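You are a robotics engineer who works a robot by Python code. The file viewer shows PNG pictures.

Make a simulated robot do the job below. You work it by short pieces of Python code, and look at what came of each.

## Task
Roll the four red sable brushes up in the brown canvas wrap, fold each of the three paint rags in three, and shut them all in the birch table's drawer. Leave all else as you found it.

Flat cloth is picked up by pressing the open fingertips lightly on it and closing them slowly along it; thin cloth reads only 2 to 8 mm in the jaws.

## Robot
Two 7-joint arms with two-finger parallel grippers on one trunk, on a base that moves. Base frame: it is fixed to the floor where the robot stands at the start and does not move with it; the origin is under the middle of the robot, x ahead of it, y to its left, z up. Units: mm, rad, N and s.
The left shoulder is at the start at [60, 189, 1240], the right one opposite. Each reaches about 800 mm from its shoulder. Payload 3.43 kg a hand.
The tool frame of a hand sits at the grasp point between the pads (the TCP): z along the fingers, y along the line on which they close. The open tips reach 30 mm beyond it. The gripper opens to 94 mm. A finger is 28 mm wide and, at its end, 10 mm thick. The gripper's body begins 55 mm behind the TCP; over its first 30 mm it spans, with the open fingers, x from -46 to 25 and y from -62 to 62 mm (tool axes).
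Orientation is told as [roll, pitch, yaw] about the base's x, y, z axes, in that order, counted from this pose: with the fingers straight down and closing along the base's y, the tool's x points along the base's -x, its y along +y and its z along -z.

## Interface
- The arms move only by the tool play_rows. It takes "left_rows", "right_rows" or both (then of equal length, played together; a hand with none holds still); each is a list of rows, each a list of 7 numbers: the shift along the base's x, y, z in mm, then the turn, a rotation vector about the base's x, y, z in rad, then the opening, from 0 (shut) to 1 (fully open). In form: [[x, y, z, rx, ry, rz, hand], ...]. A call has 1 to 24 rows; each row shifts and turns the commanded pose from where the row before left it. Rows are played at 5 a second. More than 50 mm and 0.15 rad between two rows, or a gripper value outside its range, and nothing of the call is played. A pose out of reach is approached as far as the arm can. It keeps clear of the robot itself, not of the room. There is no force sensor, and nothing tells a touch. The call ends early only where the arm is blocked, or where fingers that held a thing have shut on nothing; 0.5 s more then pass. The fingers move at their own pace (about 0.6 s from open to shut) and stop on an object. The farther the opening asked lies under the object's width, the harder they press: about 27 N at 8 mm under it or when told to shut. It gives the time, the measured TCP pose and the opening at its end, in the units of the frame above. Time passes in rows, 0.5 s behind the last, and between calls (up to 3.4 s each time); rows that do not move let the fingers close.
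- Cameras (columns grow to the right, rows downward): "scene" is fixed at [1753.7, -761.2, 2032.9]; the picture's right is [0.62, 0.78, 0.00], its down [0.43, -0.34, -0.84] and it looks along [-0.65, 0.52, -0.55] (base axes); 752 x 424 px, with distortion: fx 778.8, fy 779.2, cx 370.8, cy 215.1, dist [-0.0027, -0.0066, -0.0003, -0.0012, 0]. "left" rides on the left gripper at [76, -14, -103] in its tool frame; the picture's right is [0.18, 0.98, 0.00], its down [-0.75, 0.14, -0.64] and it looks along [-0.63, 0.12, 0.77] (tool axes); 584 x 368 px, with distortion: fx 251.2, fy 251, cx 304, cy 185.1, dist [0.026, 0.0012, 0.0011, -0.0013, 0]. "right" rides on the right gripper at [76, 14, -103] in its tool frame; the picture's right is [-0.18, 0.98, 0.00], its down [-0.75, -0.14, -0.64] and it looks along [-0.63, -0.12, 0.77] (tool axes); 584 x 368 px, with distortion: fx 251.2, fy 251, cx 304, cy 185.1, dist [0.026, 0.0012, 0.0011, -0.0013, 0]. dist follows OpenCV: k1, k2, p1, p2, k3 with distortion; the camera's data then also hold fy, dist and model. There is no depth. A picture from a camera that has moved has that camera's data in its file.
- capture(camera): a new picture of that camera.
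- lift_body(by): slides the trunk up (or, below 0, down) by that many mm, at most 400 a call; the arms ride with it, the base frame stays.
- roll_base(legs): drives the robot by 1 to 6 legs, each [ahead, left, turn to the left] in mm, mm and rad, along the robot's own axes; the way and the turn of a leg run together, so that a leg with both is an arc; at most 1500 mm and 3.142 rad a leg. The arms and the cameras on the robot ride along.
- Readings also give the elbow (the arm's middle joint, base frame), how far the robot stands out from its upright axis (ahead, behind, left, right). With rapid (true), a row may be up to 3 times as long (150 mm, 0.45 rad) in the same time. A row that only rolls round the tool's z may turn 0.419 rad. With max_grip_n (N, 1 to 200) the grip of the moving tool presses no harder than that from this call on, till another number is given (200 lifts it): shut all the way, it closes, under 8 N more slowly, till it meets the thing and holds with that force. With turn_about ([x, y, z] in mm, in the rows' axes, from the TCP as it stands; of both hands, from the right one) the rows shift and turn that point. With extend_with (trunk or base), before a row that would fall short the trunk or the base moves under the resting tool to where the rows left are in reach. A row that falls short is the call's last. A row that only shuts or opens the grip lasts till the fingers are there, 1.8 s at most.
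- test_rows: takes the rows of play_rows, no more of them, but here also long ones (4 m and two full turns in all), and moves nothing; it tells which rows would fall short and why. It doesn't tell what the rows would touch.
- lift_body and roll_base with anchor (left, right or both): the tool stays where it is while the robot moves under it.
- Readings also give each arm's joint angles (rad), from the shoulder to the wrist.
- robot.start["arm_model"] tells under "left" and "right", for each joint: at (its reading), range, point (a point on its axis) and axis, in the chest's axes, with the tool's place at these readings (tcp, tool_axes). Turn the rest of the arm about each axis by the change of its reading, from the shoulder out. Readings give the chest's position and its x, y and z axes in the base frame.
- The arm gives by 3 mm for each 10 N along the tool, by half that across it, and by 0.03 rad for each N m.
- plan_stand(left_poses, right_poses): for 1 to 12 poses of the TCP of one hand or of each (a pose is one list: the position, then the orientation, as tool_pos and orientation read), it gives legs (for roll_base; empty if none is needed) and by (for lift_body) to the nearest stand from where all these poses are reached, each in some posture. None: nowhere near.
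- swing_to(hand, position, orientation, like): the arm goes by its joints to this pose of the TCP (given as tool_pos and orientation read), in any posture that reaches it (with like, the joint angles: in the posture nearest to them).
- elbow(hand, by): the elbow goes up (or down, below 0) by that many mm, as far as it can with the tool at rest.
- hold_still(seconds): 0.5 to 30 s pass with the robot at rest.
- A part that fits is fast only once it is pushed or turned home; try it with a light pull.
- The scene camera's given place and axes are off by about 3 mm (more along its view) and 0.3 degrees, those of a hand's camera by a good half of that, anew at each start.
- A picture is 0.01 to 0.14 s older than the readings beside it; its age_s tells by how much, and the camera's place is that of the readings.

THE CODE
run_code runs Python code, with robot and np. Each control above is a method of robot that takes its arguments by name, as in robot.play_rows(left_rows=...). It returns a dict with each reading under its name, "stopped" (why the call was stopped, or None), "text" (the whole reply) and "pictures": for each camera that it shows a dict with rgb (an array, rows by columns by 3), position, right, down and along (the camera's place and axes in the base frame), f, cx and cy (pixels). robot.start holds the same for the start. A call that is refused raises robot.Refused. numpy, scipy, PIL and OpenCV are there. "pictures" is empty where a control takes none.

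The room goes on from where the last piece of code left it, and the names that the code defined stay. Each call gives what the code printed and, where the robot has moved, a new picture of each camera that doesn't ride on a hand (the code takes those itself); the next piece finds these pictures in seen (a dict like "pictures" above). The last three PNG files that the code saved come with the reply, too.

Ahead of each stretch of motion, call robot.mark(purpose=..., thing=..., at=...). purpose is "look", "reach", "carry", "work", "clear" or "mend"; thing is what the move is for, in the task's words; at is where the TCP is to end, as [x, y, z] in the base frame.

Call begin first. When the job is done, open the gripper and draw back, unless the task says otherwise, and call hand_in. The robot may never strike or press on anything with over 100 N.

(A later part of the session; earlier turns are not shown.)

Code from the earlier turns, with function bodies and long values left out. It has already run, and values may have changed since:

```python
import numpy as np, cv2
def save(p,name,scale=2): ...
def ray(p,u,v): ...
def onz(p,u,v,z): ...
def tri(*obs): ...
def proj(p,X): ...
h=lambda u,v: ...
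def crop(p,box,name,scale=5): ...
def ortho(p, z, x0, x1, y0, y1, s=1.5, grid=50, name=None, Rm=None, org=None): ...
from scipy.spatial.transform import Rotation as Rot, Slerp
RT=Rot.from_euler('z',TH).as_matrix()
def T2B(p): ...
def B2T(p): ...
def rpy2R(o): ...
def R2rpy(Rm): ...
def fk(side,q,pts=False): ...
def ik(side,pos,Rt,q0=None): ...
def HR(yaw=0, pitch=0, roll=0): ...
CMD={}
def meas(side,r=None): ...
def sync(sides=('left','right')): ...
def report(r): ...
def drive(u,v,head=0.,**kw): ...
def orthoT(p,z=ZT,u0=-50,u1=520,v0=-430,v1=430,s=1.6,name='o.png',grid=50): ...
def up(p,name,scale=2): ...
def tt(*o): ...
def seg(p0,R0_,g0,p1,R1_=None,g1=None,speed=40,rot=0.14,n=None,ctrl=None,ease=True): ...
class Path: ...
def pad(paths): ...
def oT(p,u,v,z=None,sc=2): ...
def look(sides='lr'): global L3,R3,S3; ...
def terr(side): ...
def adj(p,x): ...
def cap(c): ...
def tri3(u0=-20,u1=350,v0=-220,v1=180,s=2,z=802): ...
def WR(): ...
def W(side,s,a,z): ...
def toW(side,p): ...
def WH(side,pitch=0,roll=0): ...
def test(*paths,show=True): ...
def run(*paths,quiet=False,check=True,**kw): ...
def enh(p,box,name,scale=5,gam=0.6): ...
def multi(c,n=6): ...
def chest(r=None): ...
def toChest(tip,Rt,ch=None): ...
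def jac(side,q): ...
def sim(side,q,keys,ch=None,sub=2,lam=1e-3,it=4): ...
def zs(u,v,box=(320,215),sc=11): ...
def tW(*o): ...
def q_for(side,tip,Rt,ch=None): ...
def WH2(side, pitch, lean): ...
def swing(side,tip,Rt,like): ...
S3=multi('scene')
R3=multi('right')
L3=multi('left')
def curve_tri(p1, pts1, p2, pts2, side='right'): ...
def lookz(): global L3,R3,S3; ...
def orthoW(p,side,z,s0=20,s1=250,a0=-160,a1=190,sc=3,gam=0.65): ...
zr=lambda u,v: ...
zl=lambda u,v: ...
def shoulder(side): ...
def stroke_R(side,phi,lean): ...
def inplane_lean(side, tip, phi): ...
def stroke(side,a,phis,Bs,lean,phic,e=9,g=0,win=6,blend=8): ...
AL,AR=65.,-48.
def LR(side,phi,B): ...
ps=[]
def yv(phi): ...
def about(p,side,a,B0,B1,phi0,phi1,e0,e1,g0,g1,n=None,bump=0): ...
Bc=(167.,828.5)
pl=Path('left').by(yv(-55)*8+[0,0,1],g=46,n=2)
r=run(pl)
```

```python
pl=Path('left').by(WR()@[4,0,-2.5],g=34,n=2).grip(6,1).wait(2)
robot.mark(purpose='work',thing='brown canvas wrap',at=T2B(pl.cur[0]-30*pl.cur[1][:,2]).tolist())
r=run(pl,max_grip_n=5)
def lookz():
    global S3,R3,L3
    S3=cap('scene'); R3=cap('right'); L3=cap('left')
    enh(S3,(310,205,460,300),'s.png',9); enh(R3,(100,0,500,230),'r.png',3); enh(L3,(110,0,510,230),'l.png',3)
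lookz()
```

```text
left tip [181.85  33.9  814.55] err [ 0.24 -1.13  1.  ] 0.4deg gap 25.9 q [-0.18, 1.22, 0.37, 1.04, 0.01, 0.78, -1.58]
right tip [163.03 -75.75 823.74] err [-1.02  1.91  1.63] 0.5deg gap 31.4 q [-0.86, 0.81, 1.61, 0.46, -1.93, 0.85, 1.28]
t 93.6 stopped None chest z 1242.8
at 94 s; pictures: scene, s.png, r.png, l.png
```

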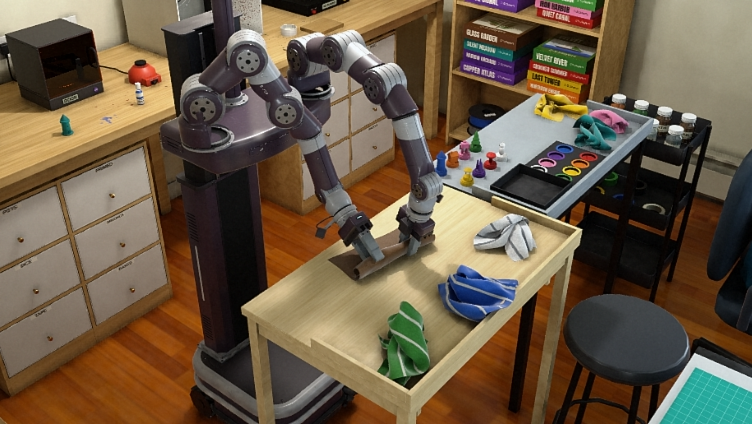

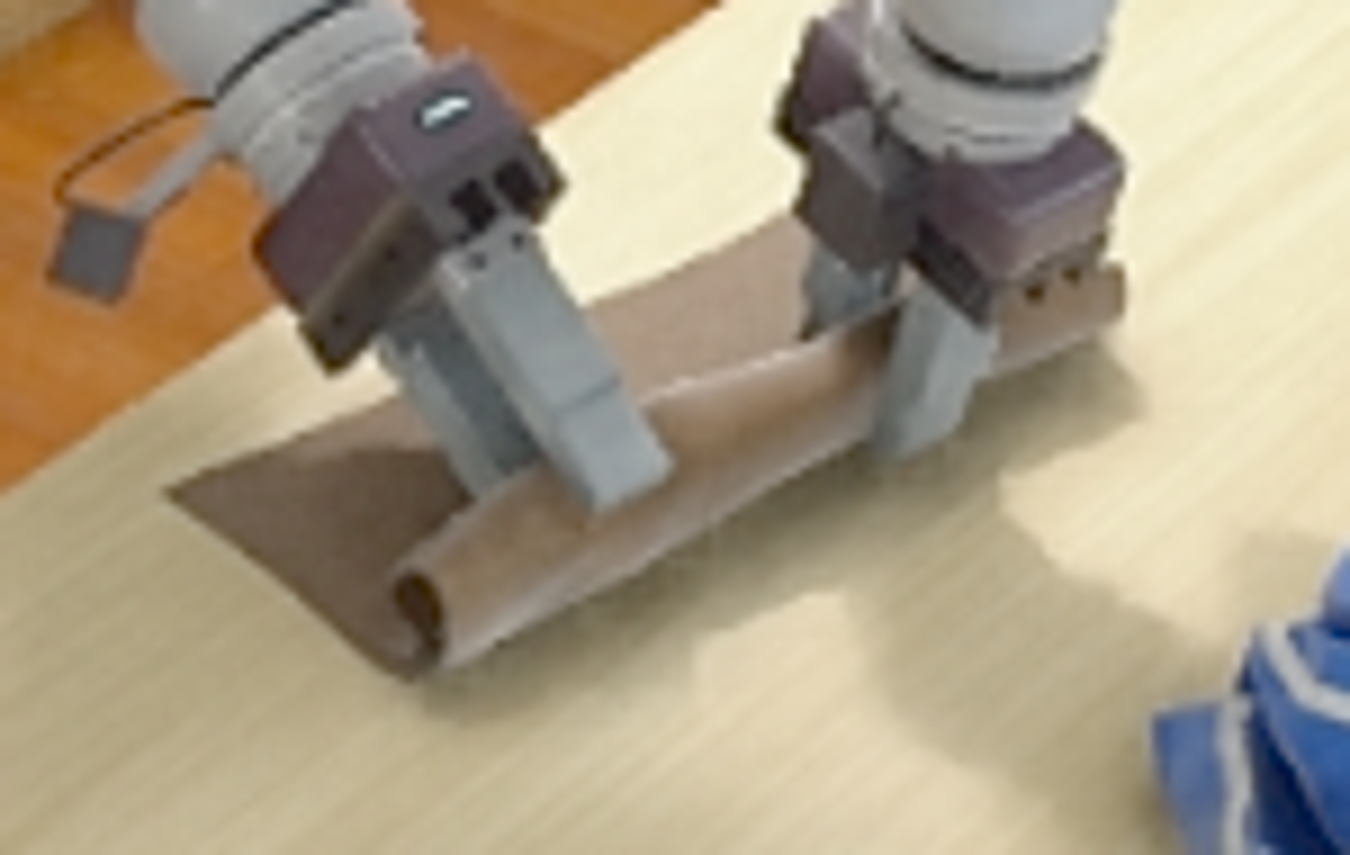

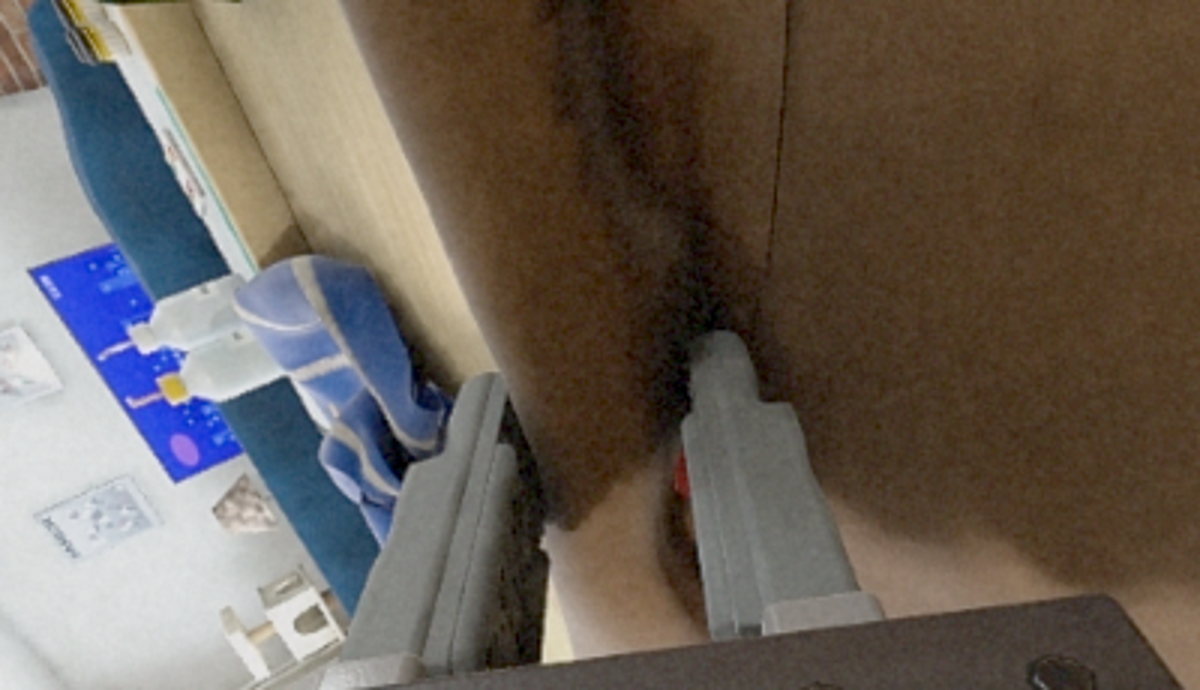

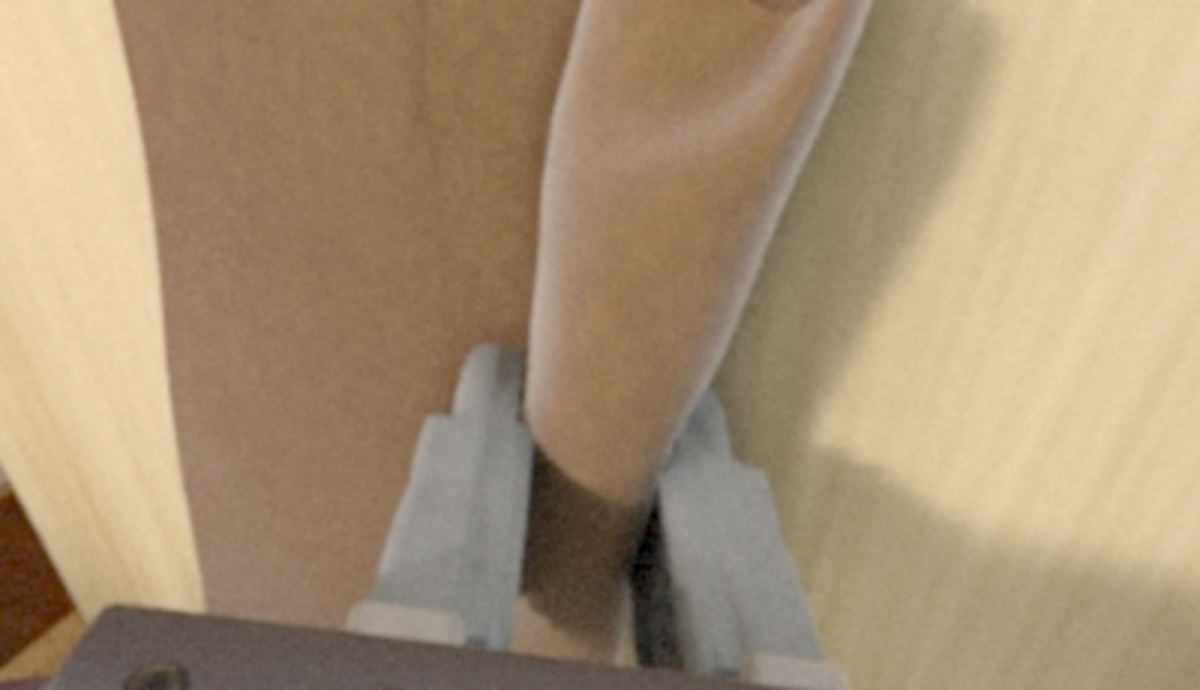

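```python
B1=(180.,848.)
pr=Path('right').by(yv(-55)*10+[0,0,1],g=52,n=2)
pl=Path('left').wait(2)
c=toW('left',CMD['left'][0]-16*CMD['left'][1][:,2]); print(c)
about(pl,'left',AL,(c[0],c[2]),B1,15,-75,16,16,6,6,n=12)
pr.to(W('right',B1[0],AR,B1[1])+12*pr.cur[1][:,2],n=12)
robot.mark(purpose='work',thing='brown canvas wrap',at=T2B(pl.cur[0]-30*pl.cur[1][:,2]).tolist())
r=run(pl,pr)
lookz()
```

```text
[171.  65. 826.]
left tip [209.84  28.93 847.59] err [ 0.07 -1.15  0.73] 0.2deg gap 17.3 q [-0.19, 1.2, 1.03, 1.2, 0.02, -1.59, -1.57]
right tip [178.7  -80.25 841.29] err [ 0.09 -0.01  0.18] 0.2deg gap 52.3 q [-0.81, 0.74, 1.63, 0.47, -1.94, 0.82, 1.23]
t 97.6 stopped None chest z 1245.2
at 98 s; pictures: scene, s.png, r.png, l.png
```

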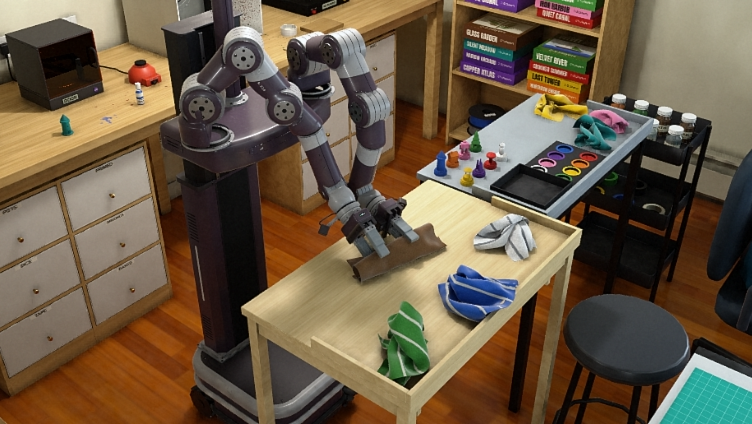

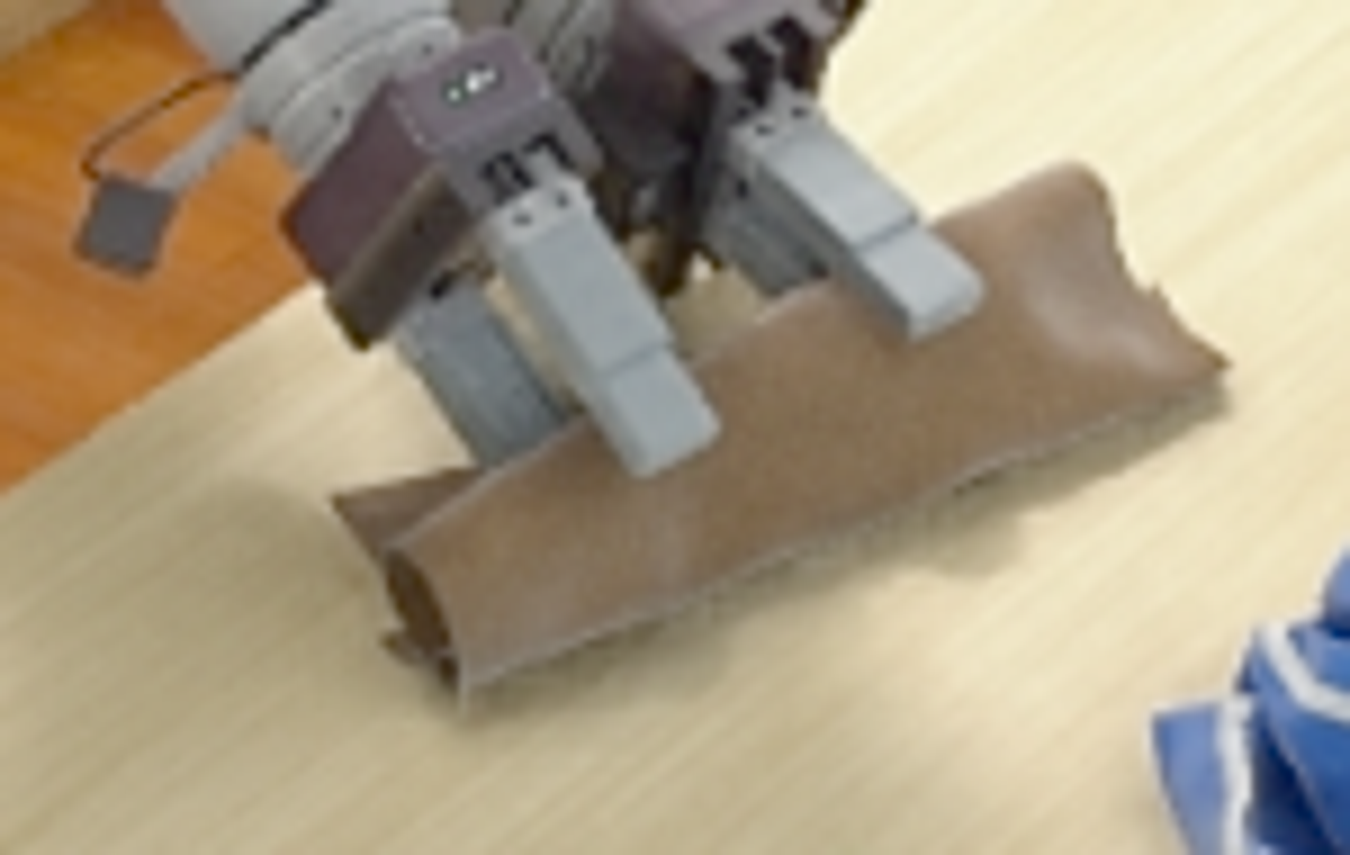

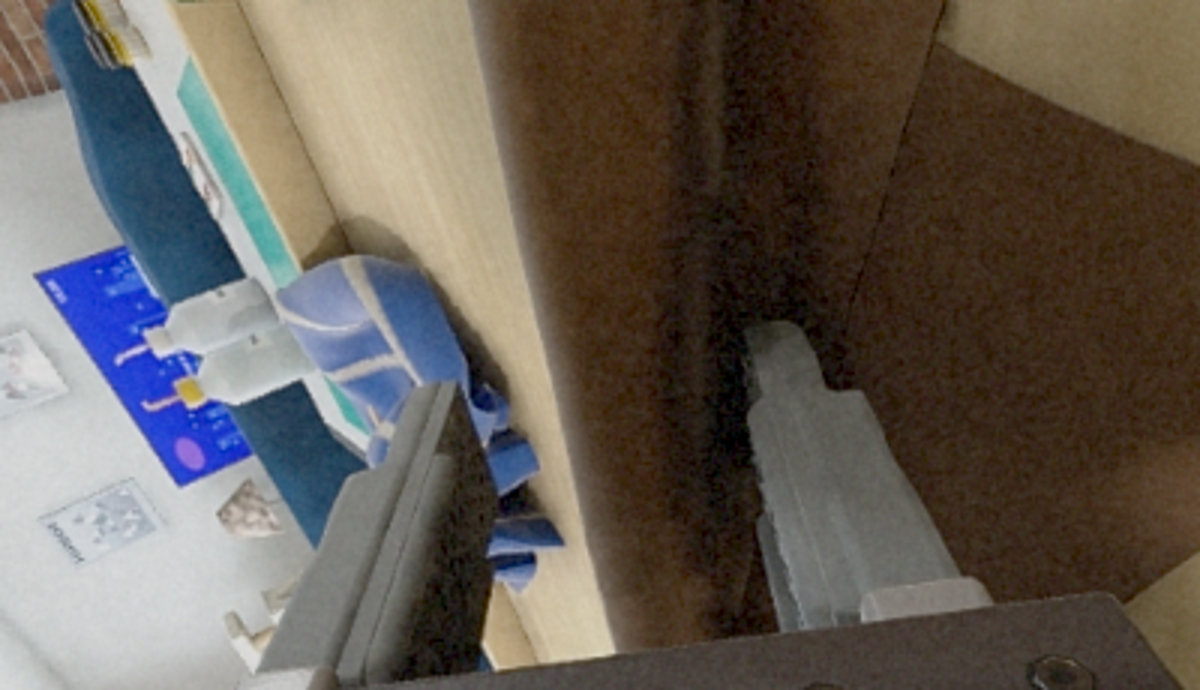

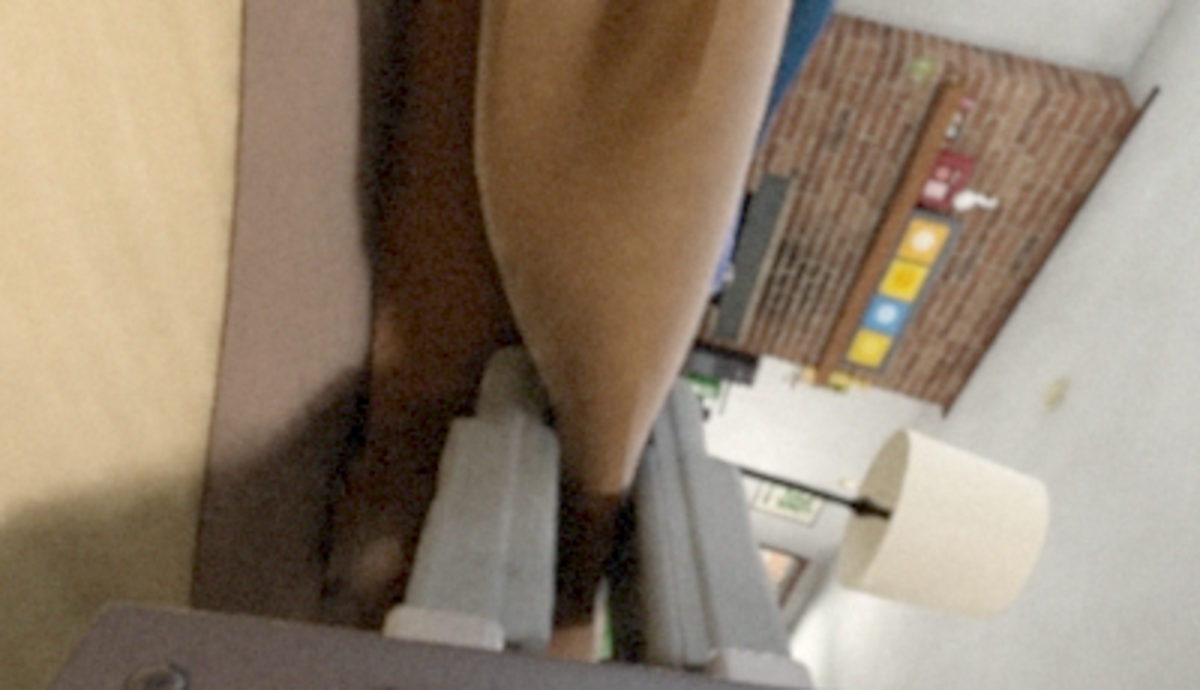

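```python
zS=lambda u,v: zs(u,v,(310,205),9); zr=lambda u,v: zs(u,v,(100,0),3); zl=lambda u,v: zs(u,v,(110,0),3)
def rayW(p,side,uv):
    o,d=ray(p,*uv); return toW(side,B2T(o)),(d@RT)@WR()
def tangent(p,side,uv1,uv2,a):
    # line in the (s,z) plane at axial place a, of the plane through the camera and two outline points
    o,d1=rayW(p,side,uv1); _,d2=rayW(p,side,uv2); n=np.cross(d1,d2); c=n@o-n[1]*a; m=np.array([n[0],n[2]]); k=np.linalg.norm(m)*np.sign(m[1]); return m/k,c/k
def circ(l1,l2,r): return np.linalg.solve(np.array([l1[0],l2[0]]),np.array([l1[1]-r,l2[1]-r]))
t1=tangent(S3,'right',zS(400,540),zS(575,420),AR); t2=tangent(R3,'right',zr(520,270),zr(600,600),AR); print(t1,t2,circ(t1,t2,11))
t1=tangent(S3,'right',zS(700,360),zS(990,200),AL); t2=tangent(L3,'left',zl(690,360),zl(630,480),AL); print(t1,t2,circ(t1,t2,9))
print('right tip',toW('right',meas('right')[0]),'left tip',toW('left',meas('left')[0]))
print('tail edge',toW('right',oT(S3,*zS(333,498),802,1)),[toW('left',oT(L3,*zl(*c),805,1)) for c in [(243,20),(195,590)]],toW('right',oT(R3,*zr(1130,598),802,1)))
```

```text
(array([-0.74,  0.68]), np.float64(457.40637601718134)) (array([0.42, 0.91]), np.float64(852.6149127663024)) [172.37 848.3 ]
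(array([-0.7 ,  0.71]), np.float64(495.2836564475988)) (array([-0.04,  1.  ]), np.float64(848.9007356975574)) [167.8  847.41]
right tip [189.92 -47.99 841.29] left tip [195.72  63.89 844.59]
tail edge [ 89.95 -77.72 802.  ] [array([158.14, 124.  , 802.  ]), array([134.1 ,  54.55, 802.  ])] [105.84 -26.4  802.  ]
at 98 s; pictures: none, as the robot has not moved
```

```python
print('R hem',[toW('right',oT(R3,*zr(*c),803.5,1)) for c in [(943,10),(900,150),(852,320)]])
print('R side edge',[toW('right',oT(R3,*zr(*c),802,1)) for c in [(940,42),(1195,165)]])
print('R tail edge',[toW('right',oT(R3,*zr(*c),802,1)) for c in [(1130,598),(1195,555)]])
print('L hem',[toW('left',oT(L3,*zl(*c),806.5,1)) for c in [(360,20),(372,330),(325,590)]])
print('S',[toW('right',oT(S3,*zS(*c),803,1)) for c in [(333,498),(385,560),(385,640),(465,712),(1228,400)]])
enh(L3,(0,0,584,368),'l.png',2); enh(R3,(0,0,584,368),'r.png',2); enh(multi('scene'),(335,210,455,295),'s.png',11)
```

```text
R hem [array([ 147.34, -105.22,  803.5 ]), array([152.66, -88.6 , 803.5 ]), array([160.94, -60.18, 803.5 ])]
R side edge [array([ 148.49, -101.49,  802.  ]), array([114.11, -88.91, 802.  ])]
R tail edge [array([105.84, -26.4 , 802.  ]), array([100.08, -38.85, 802.  ])]
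L hem [array([182.95, 123.66, 803.5 ]), array([186.47,  76.63, 803.5 ]), array([166.68,  27.54, 803.5 ])]
S [array([ 91.02, -78.57, 803.  ]), array([124.71, -86.65, 803.  ]), array([ 154.18, -111.3 ,  803.  ]), array([ 194.97, -115.78,  803.  ]), array([231.57, 156.14, 803.  ])]
at 98 s; pictures: l.png, r.png, s.png
```

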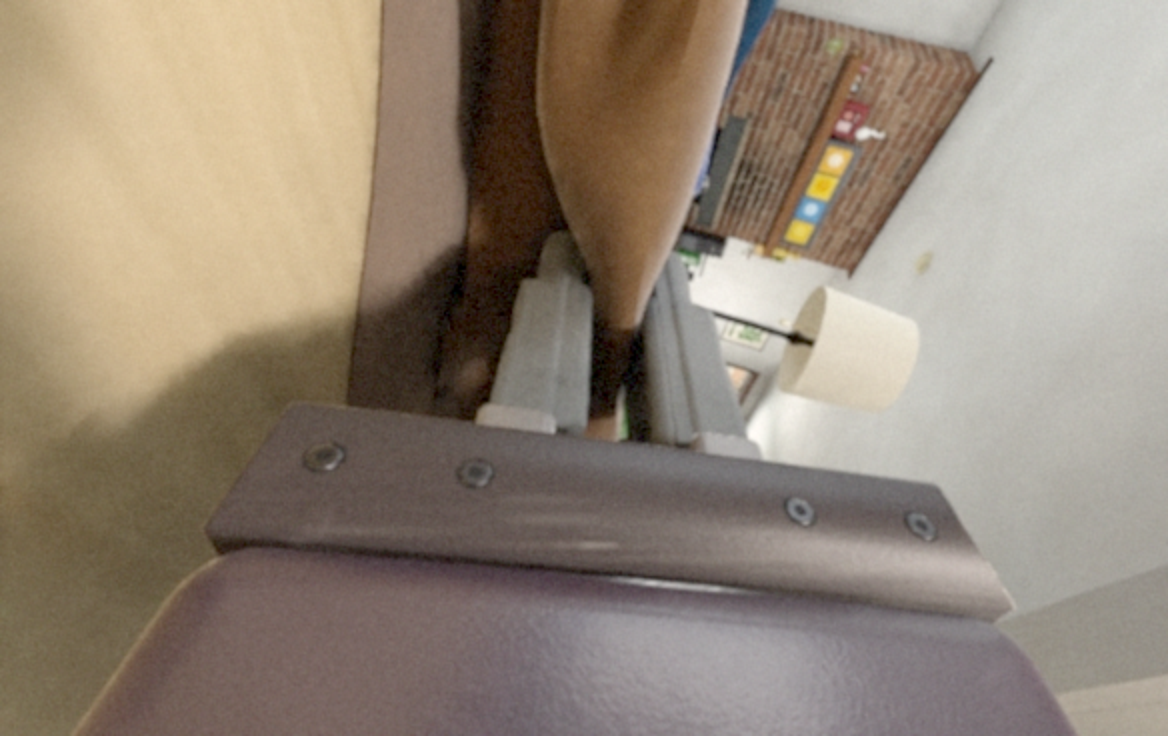

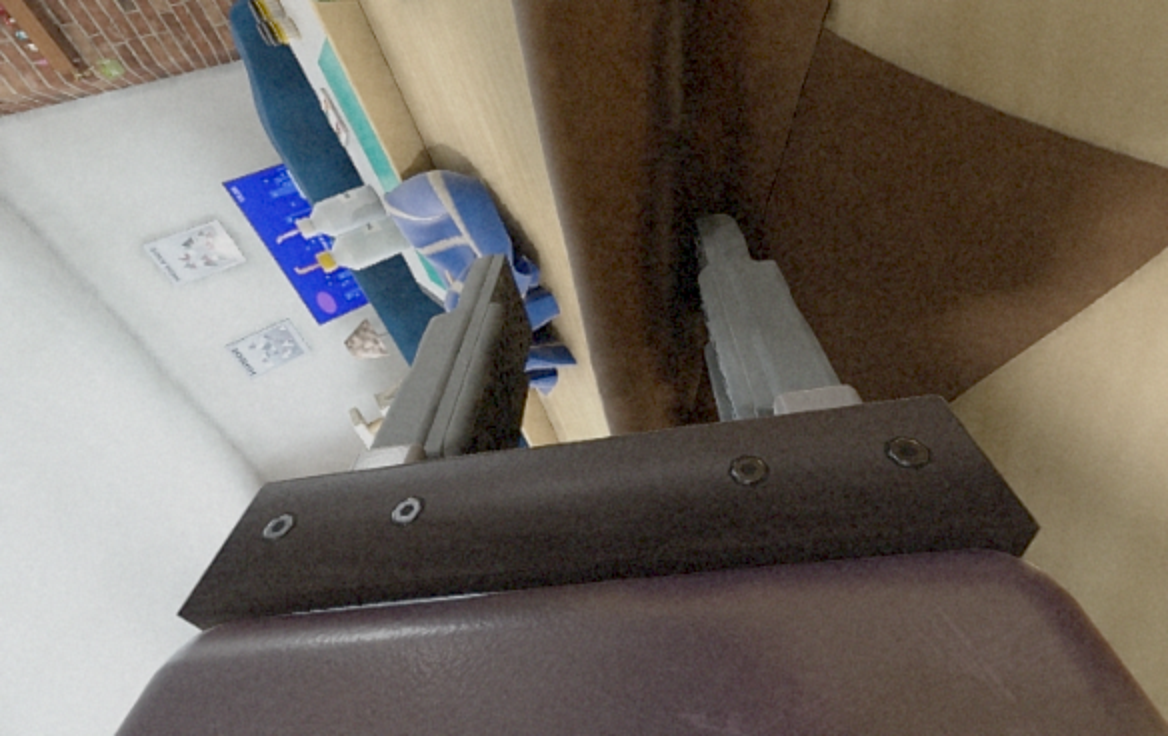

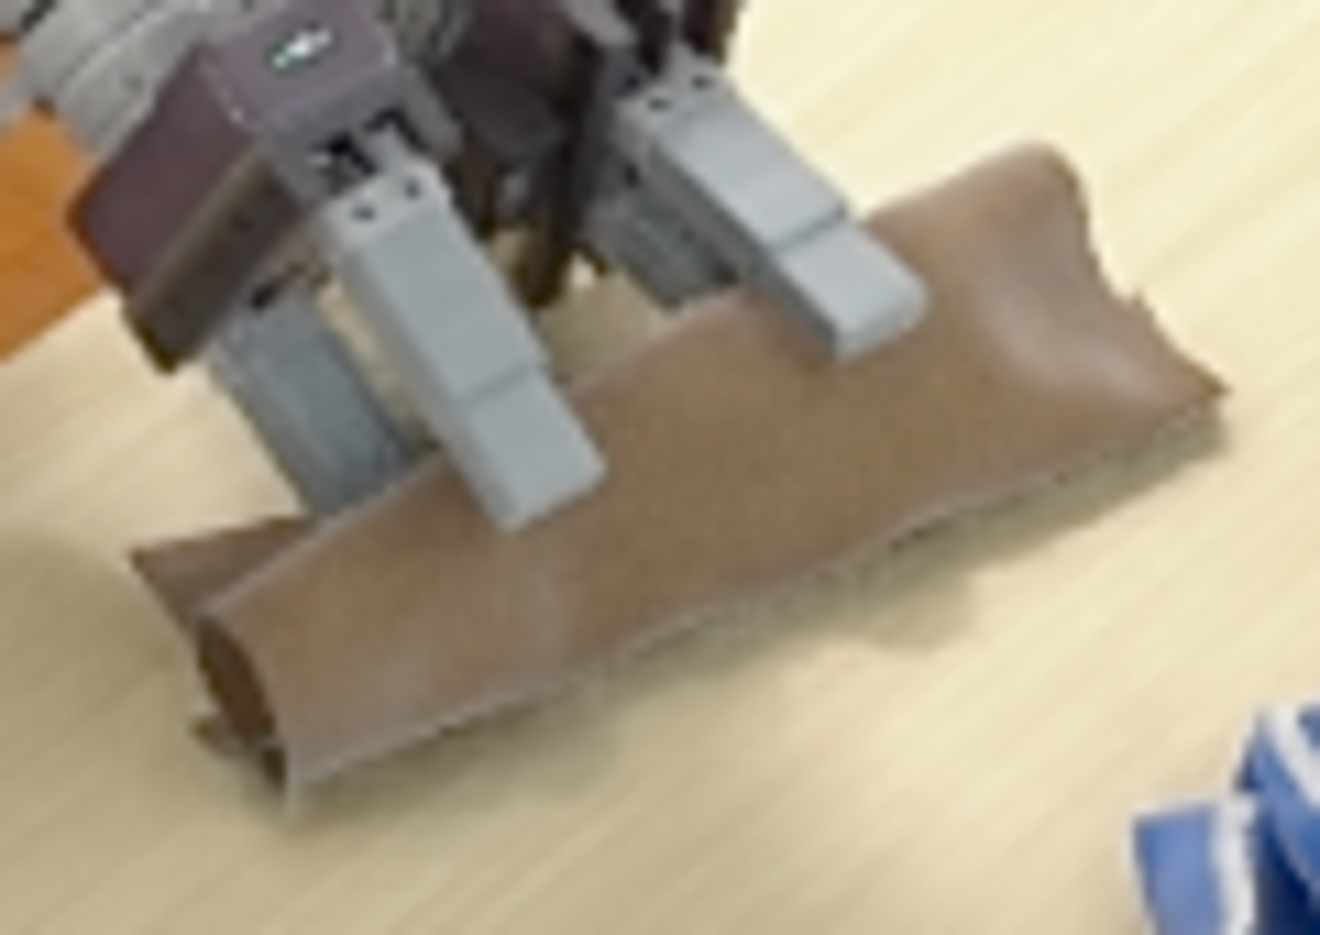

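```python
B1=(178.,848.)
pr=Path('right').to(W('right',B1[0],AR,B1[1])+15*CMD['right'][1][:,2],g=24,n=3).grip(6,1).wait(2)
robot.mark(purpose='work',thing='brown canvas wrap',at=T2B(pr.cur[0]-30*pr.cur[1][:,2]).tolist())
r=run(pr,max_grip_n=5)
assert r['right_finger_gap']>12
pl=Path('left').grip(40,1)
about(pl,'left',AL,(180,848),B1,-75,15,16,15,48,54,n=12,bump=4)
r=run(pl)
lookz()
```

```text
left tip [210.29  28.77 847.48] err [ 0.51 -1.31  0.62] 0.2deg gap 17.3 q [-0.19, 1.21, 1.02, 1.19, 0.02, -1.59, -1.57]
right tip [178.4  -80.38 839.2 ] err [-0.66 -0.07 -0.2 ] 0.4deg gap 16.3 q [-0.81, 0.77, 1.57, 0.54, -1.97, 0.83, 1.26]
t 101.2 stopped None chest z 1248.1
left tip [190.56  33.08 837.67] err [ 1.8  -0.68  1.16] 0.5deg gap 54.7 q [-0.18, 1.2, 0.32, 1.09, 0.0, 0.79, -1.57]
right tip [178.32 -79.99 839.25] err [-0.74  0.33 -0.15] 0.4deg gap 15.4 q [-0.82, 0.77, 1.57, 0.54, -1.97, 0.83, 1.27]
t 105.0 stopped None chest z 1248.1
at 105 s; pictures: scene, s.png, r.png, l.png
```

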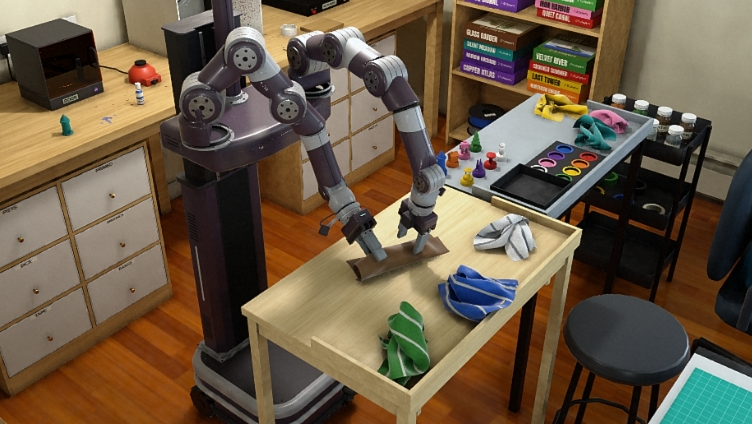

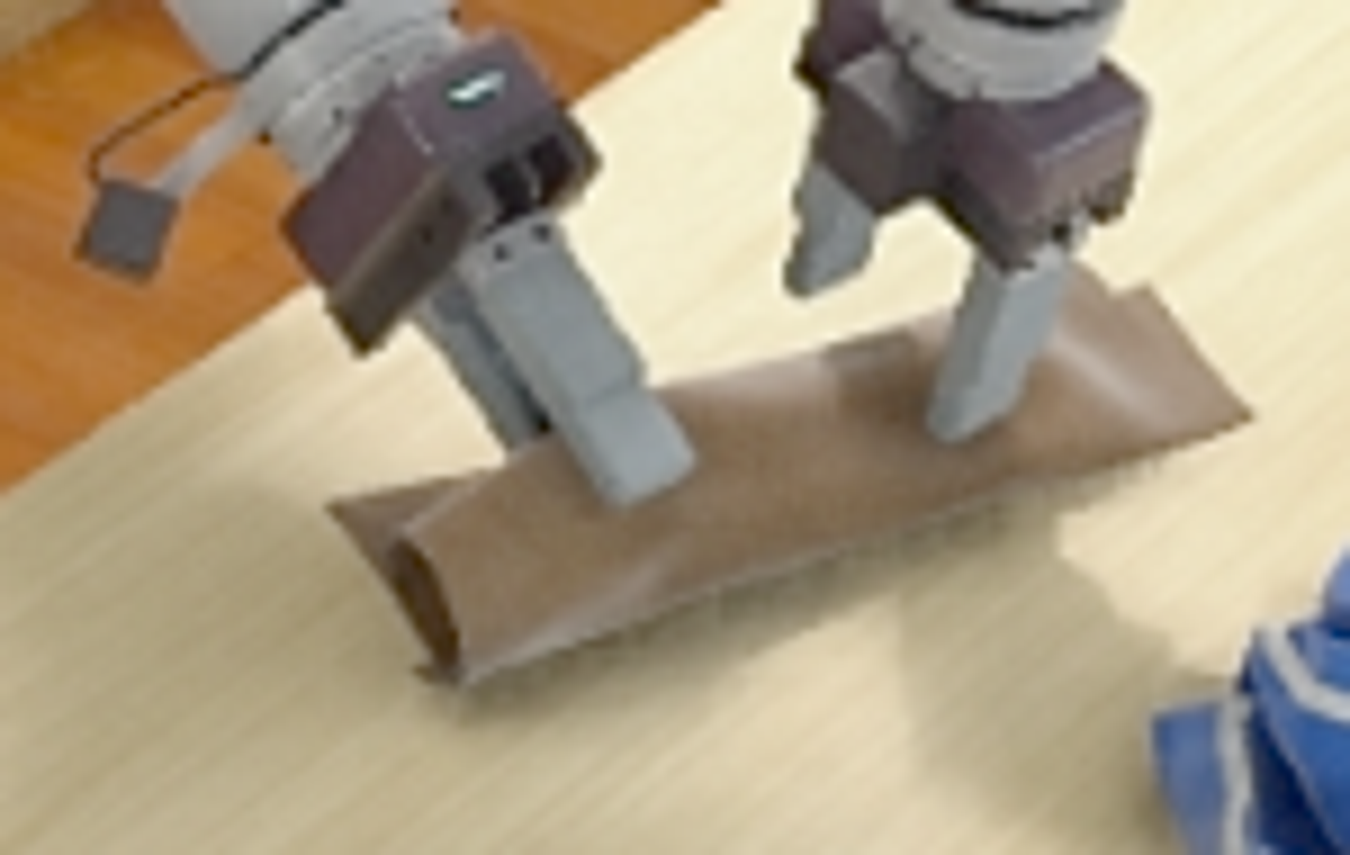

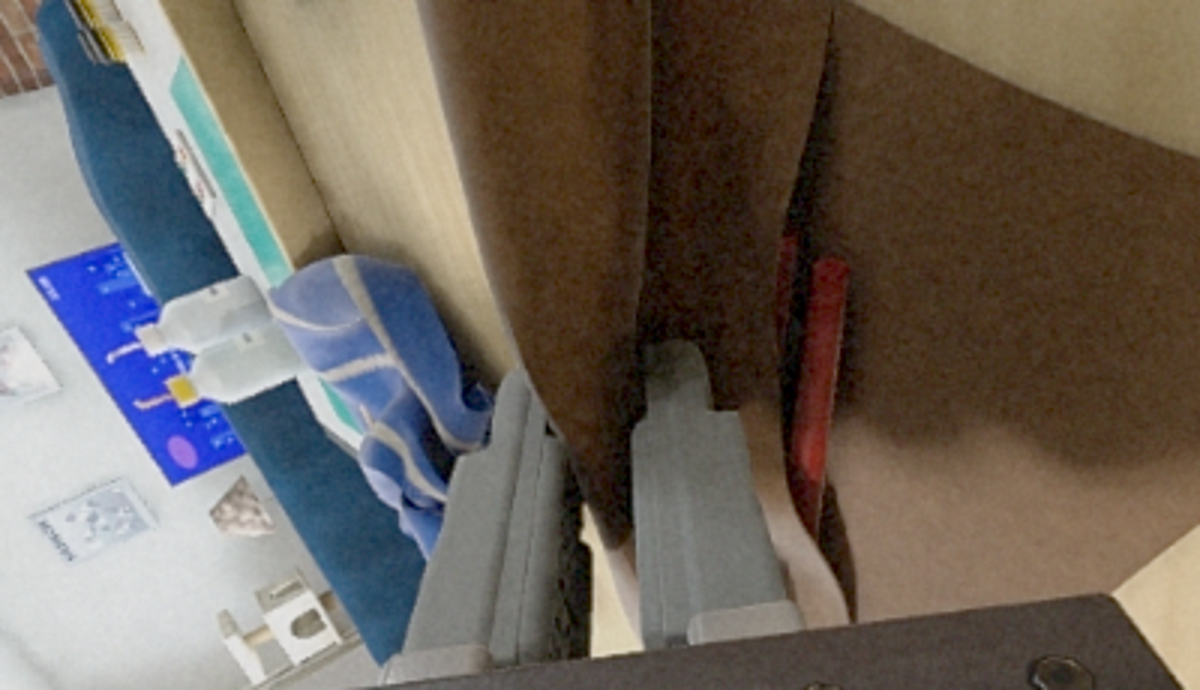

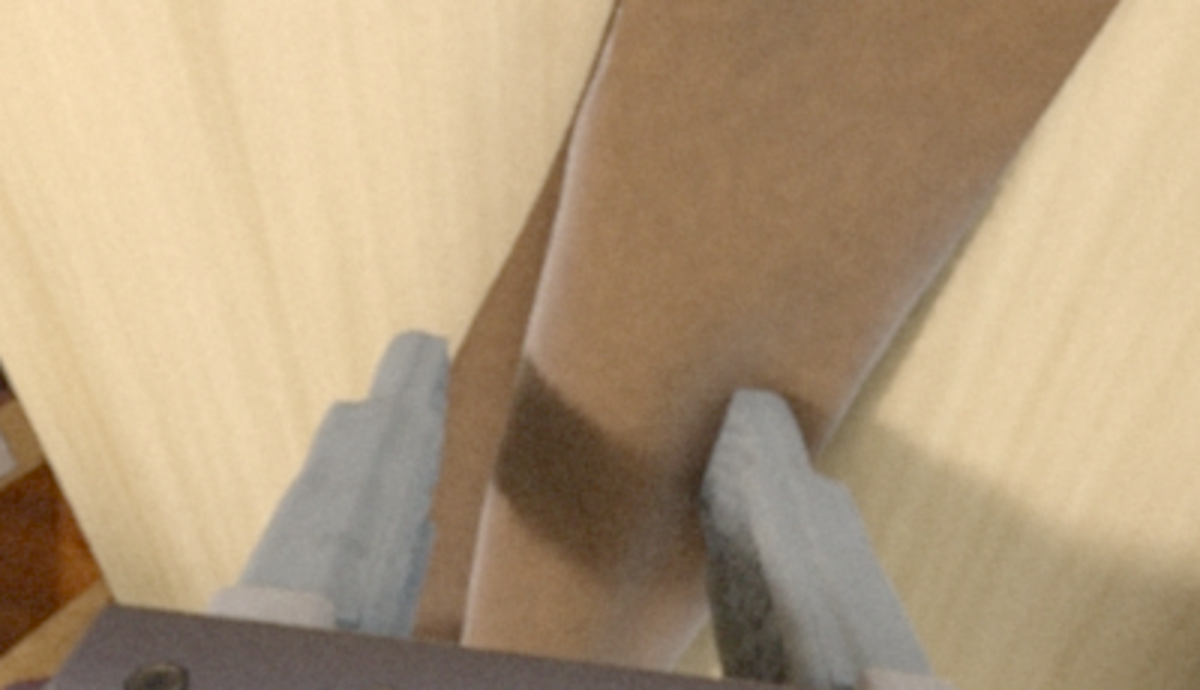

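```python
print('X',[toW('right',oT(R3,*zr(*c),806.5,1)) for c in [(832,265),(808,470)]])
print('Y',[toW('right',oT(R3,*zr(*c),806.5,1)) for c in [(785,240),(780,330)]])
print('hem edge',[toW('right',oT(R3,*zr(*c),810,1)) for c in [(833,10),(800,170),(780,260),(785,450),(850,610)]])
print('tail edge',[toW('right',oT(R3,*zr(*c),802,1)) for c in [(1115,592),(1195,530)]],[toW('left',oT(L3,*zl(*c),805,1)) for c in [(615,5),(520,230),(455,355)]],toW('right',oT(S3,*zS(328,507),802,1)))
print('rear fold',[toW('right',oT(S3,*zS(*c),804,1)) for c in [(462,688),(800,565),(1252,415)]],[toW('left',oT(L3,*zl(*c),807,1)) for c in [(1115,5),(930,290),(700,630)]])
print('pocket front L',[toW('left',oT(L3,*zl(*c),818,1)) for c in [(615,10),(540,300),(470,620)]])
L3=multi('left',3); R3=multi('right',3); enh(L3,(0,0,584,368),'l.png',2); enh(R3,(250,0,450,230),'r.png',5,0.5)
```

```text
X [array([161.23, -71.75, 806.5 ]), array([167.31, -27.01, 806.5 ])]
Y [array([172.08, -74.2 , 806.5 ]), array([174.12, -56.84, 806.5 ])]
hem edge [array([ 158.46, -107.42,  810.  ]), array([164.8 , -87.24, 810.  ]), array([169.85, -72.29, 810.  ]), array([170.31, -32.62, 810.  ]), array([152.03,   1.88, 810.  ])]
tail edge [array([107.11, -28.21, 802.  ]), array([100.44, -44.49, 802.  ])] [array([161.02, 130.07, 802.  ]), array([148.9 ,  87.99, 802.  ]), array([136.66,  54.86, 802.  ])] [ 92.44 -81.69 802.  ]
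rear fold [array([ 186.96, -110.06,  804.  ]), array([207.87,   1.88, 804.  ]), array([242.74, 154.94, 804.  ])] [array([239.12, 145.31, 804.  ]), array([233.33,  99.02, 804.  ]), array([217.46,  -5.14, 804.  ])]
pocket front L [array([163.91, 130.3 , 815.  ]), array([158.83,  79.58, 815.  ]), array([152.96, -19.29, 815.  ])]
at 105 s; pictures: l.png, r.png
```

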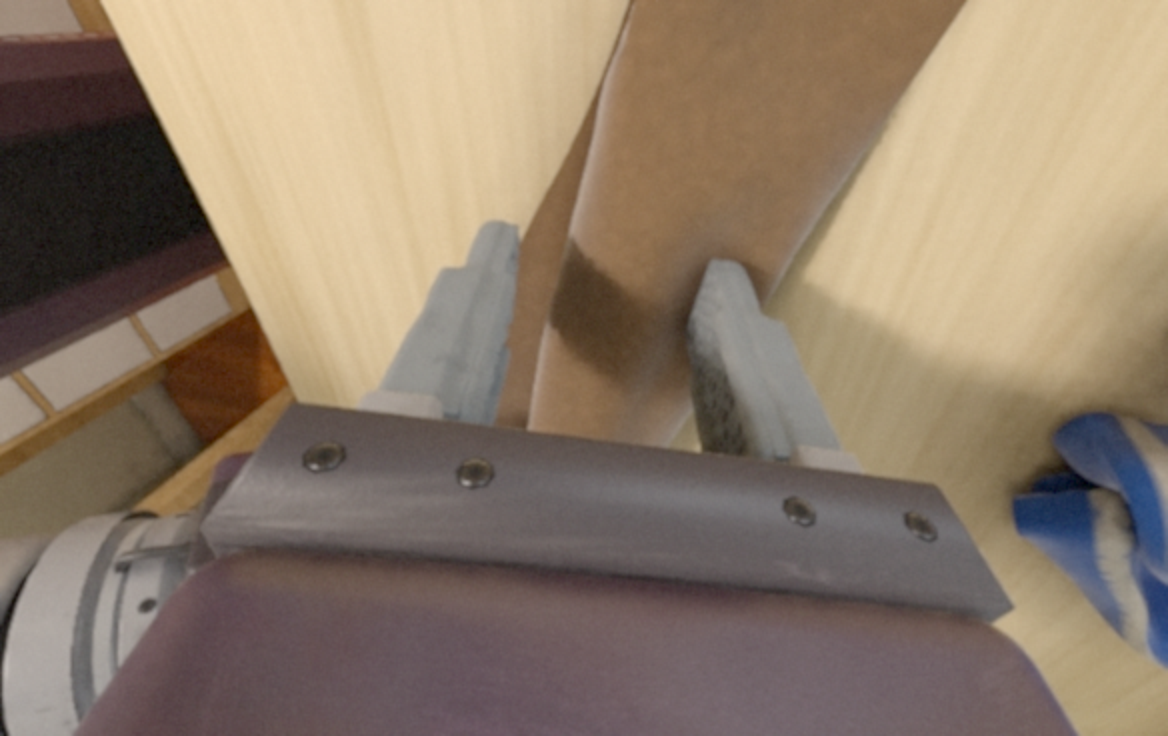

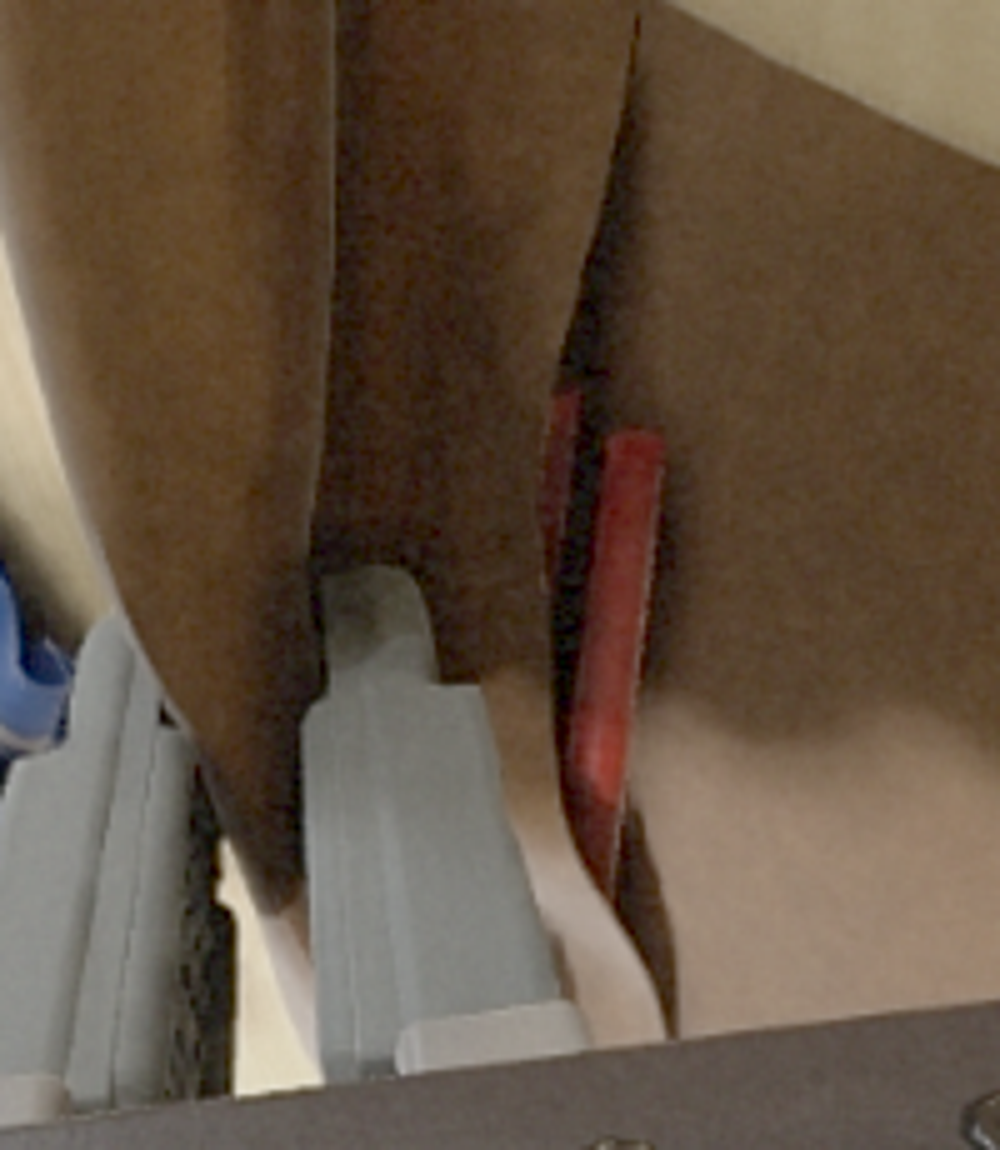

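```python
def WY(side,yaw,pitch=0): return WR()@Rot.from_euler('z',yaw,degrees=True).as_matrix()@HR(-90 if side=='left' else 90,pitch)
robot.mark(purpose='mend',thing='brown canvas wrap',at=T2B(W('left',142,64,832)).tolist())
pl=Path('left').to(W('left',172,65,852),WY('left',-4,8),g=40,n=2).to(W('left',138,65,822),WY('left',-15),g=0,ctrl=[W('left',135,65,856)],n=4).to(W('left',141,65,799.5),n=3)
r=run(pl)
lookz()
pr=Path('right').to(W('right',190,AR,813),WH2('right',8,0),n=10)
print(sim('right',r['right_joint angles'],pr.k,sub=4))
```

```text
left tip [157.74  38.78 804.7 ] err [ 1.59 -0.75  2.2 ] 0.2deg gap 0.0 q [-0.18, 1.01, 0.56, 1.36, 0.0, 0.21, -1.83]
right tip [178.73 -79.72 839.79] err [-0.34  0.59  0.4 ] 0.2deg gap 13.2 q [-0.82, 0.78, 1.56, 0.54, -1.96, 0.84, 1.26]
t 108.5 stopped None chest z 1248.2
[[-0.77  0.72  1.54  0.59 -1.93  0.71  1.2   0.  ]
 [-0.73  0.67  1.49  0.66 -1.87  0.59  1.11  0.  ]
 [-0.68  0.66  1.41  0.74 -1.79  0.47  1.    0.  ]
 [-0.64  0.69  1.27  0.84 -1.68  0.37  0.86  0.  ]
 [-0.59  0.77  1.06  0.99 -1.53  0.28  0.68  0.  ]
 [-0.55  0.92  0.73  1.21 -1.32  0.2   0.44  0.  ]
 [-0.51  1.19  0.18  1.53 -0.9   0.15 -0.    0.  ]
 [-0.47  1.36 -0.12  1.6  -0.21  0.24 -0.72  0.  ]
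 [-0.44  1.41 -0.15  1.51  0.04  0.4  -1.    0.  ]
 [-0.4   1.48 -0.18  1.39  0.14  0.58 -1.11  0.  ]]
at 109 s; pictures: scene, s.png, r.png, l.png
```

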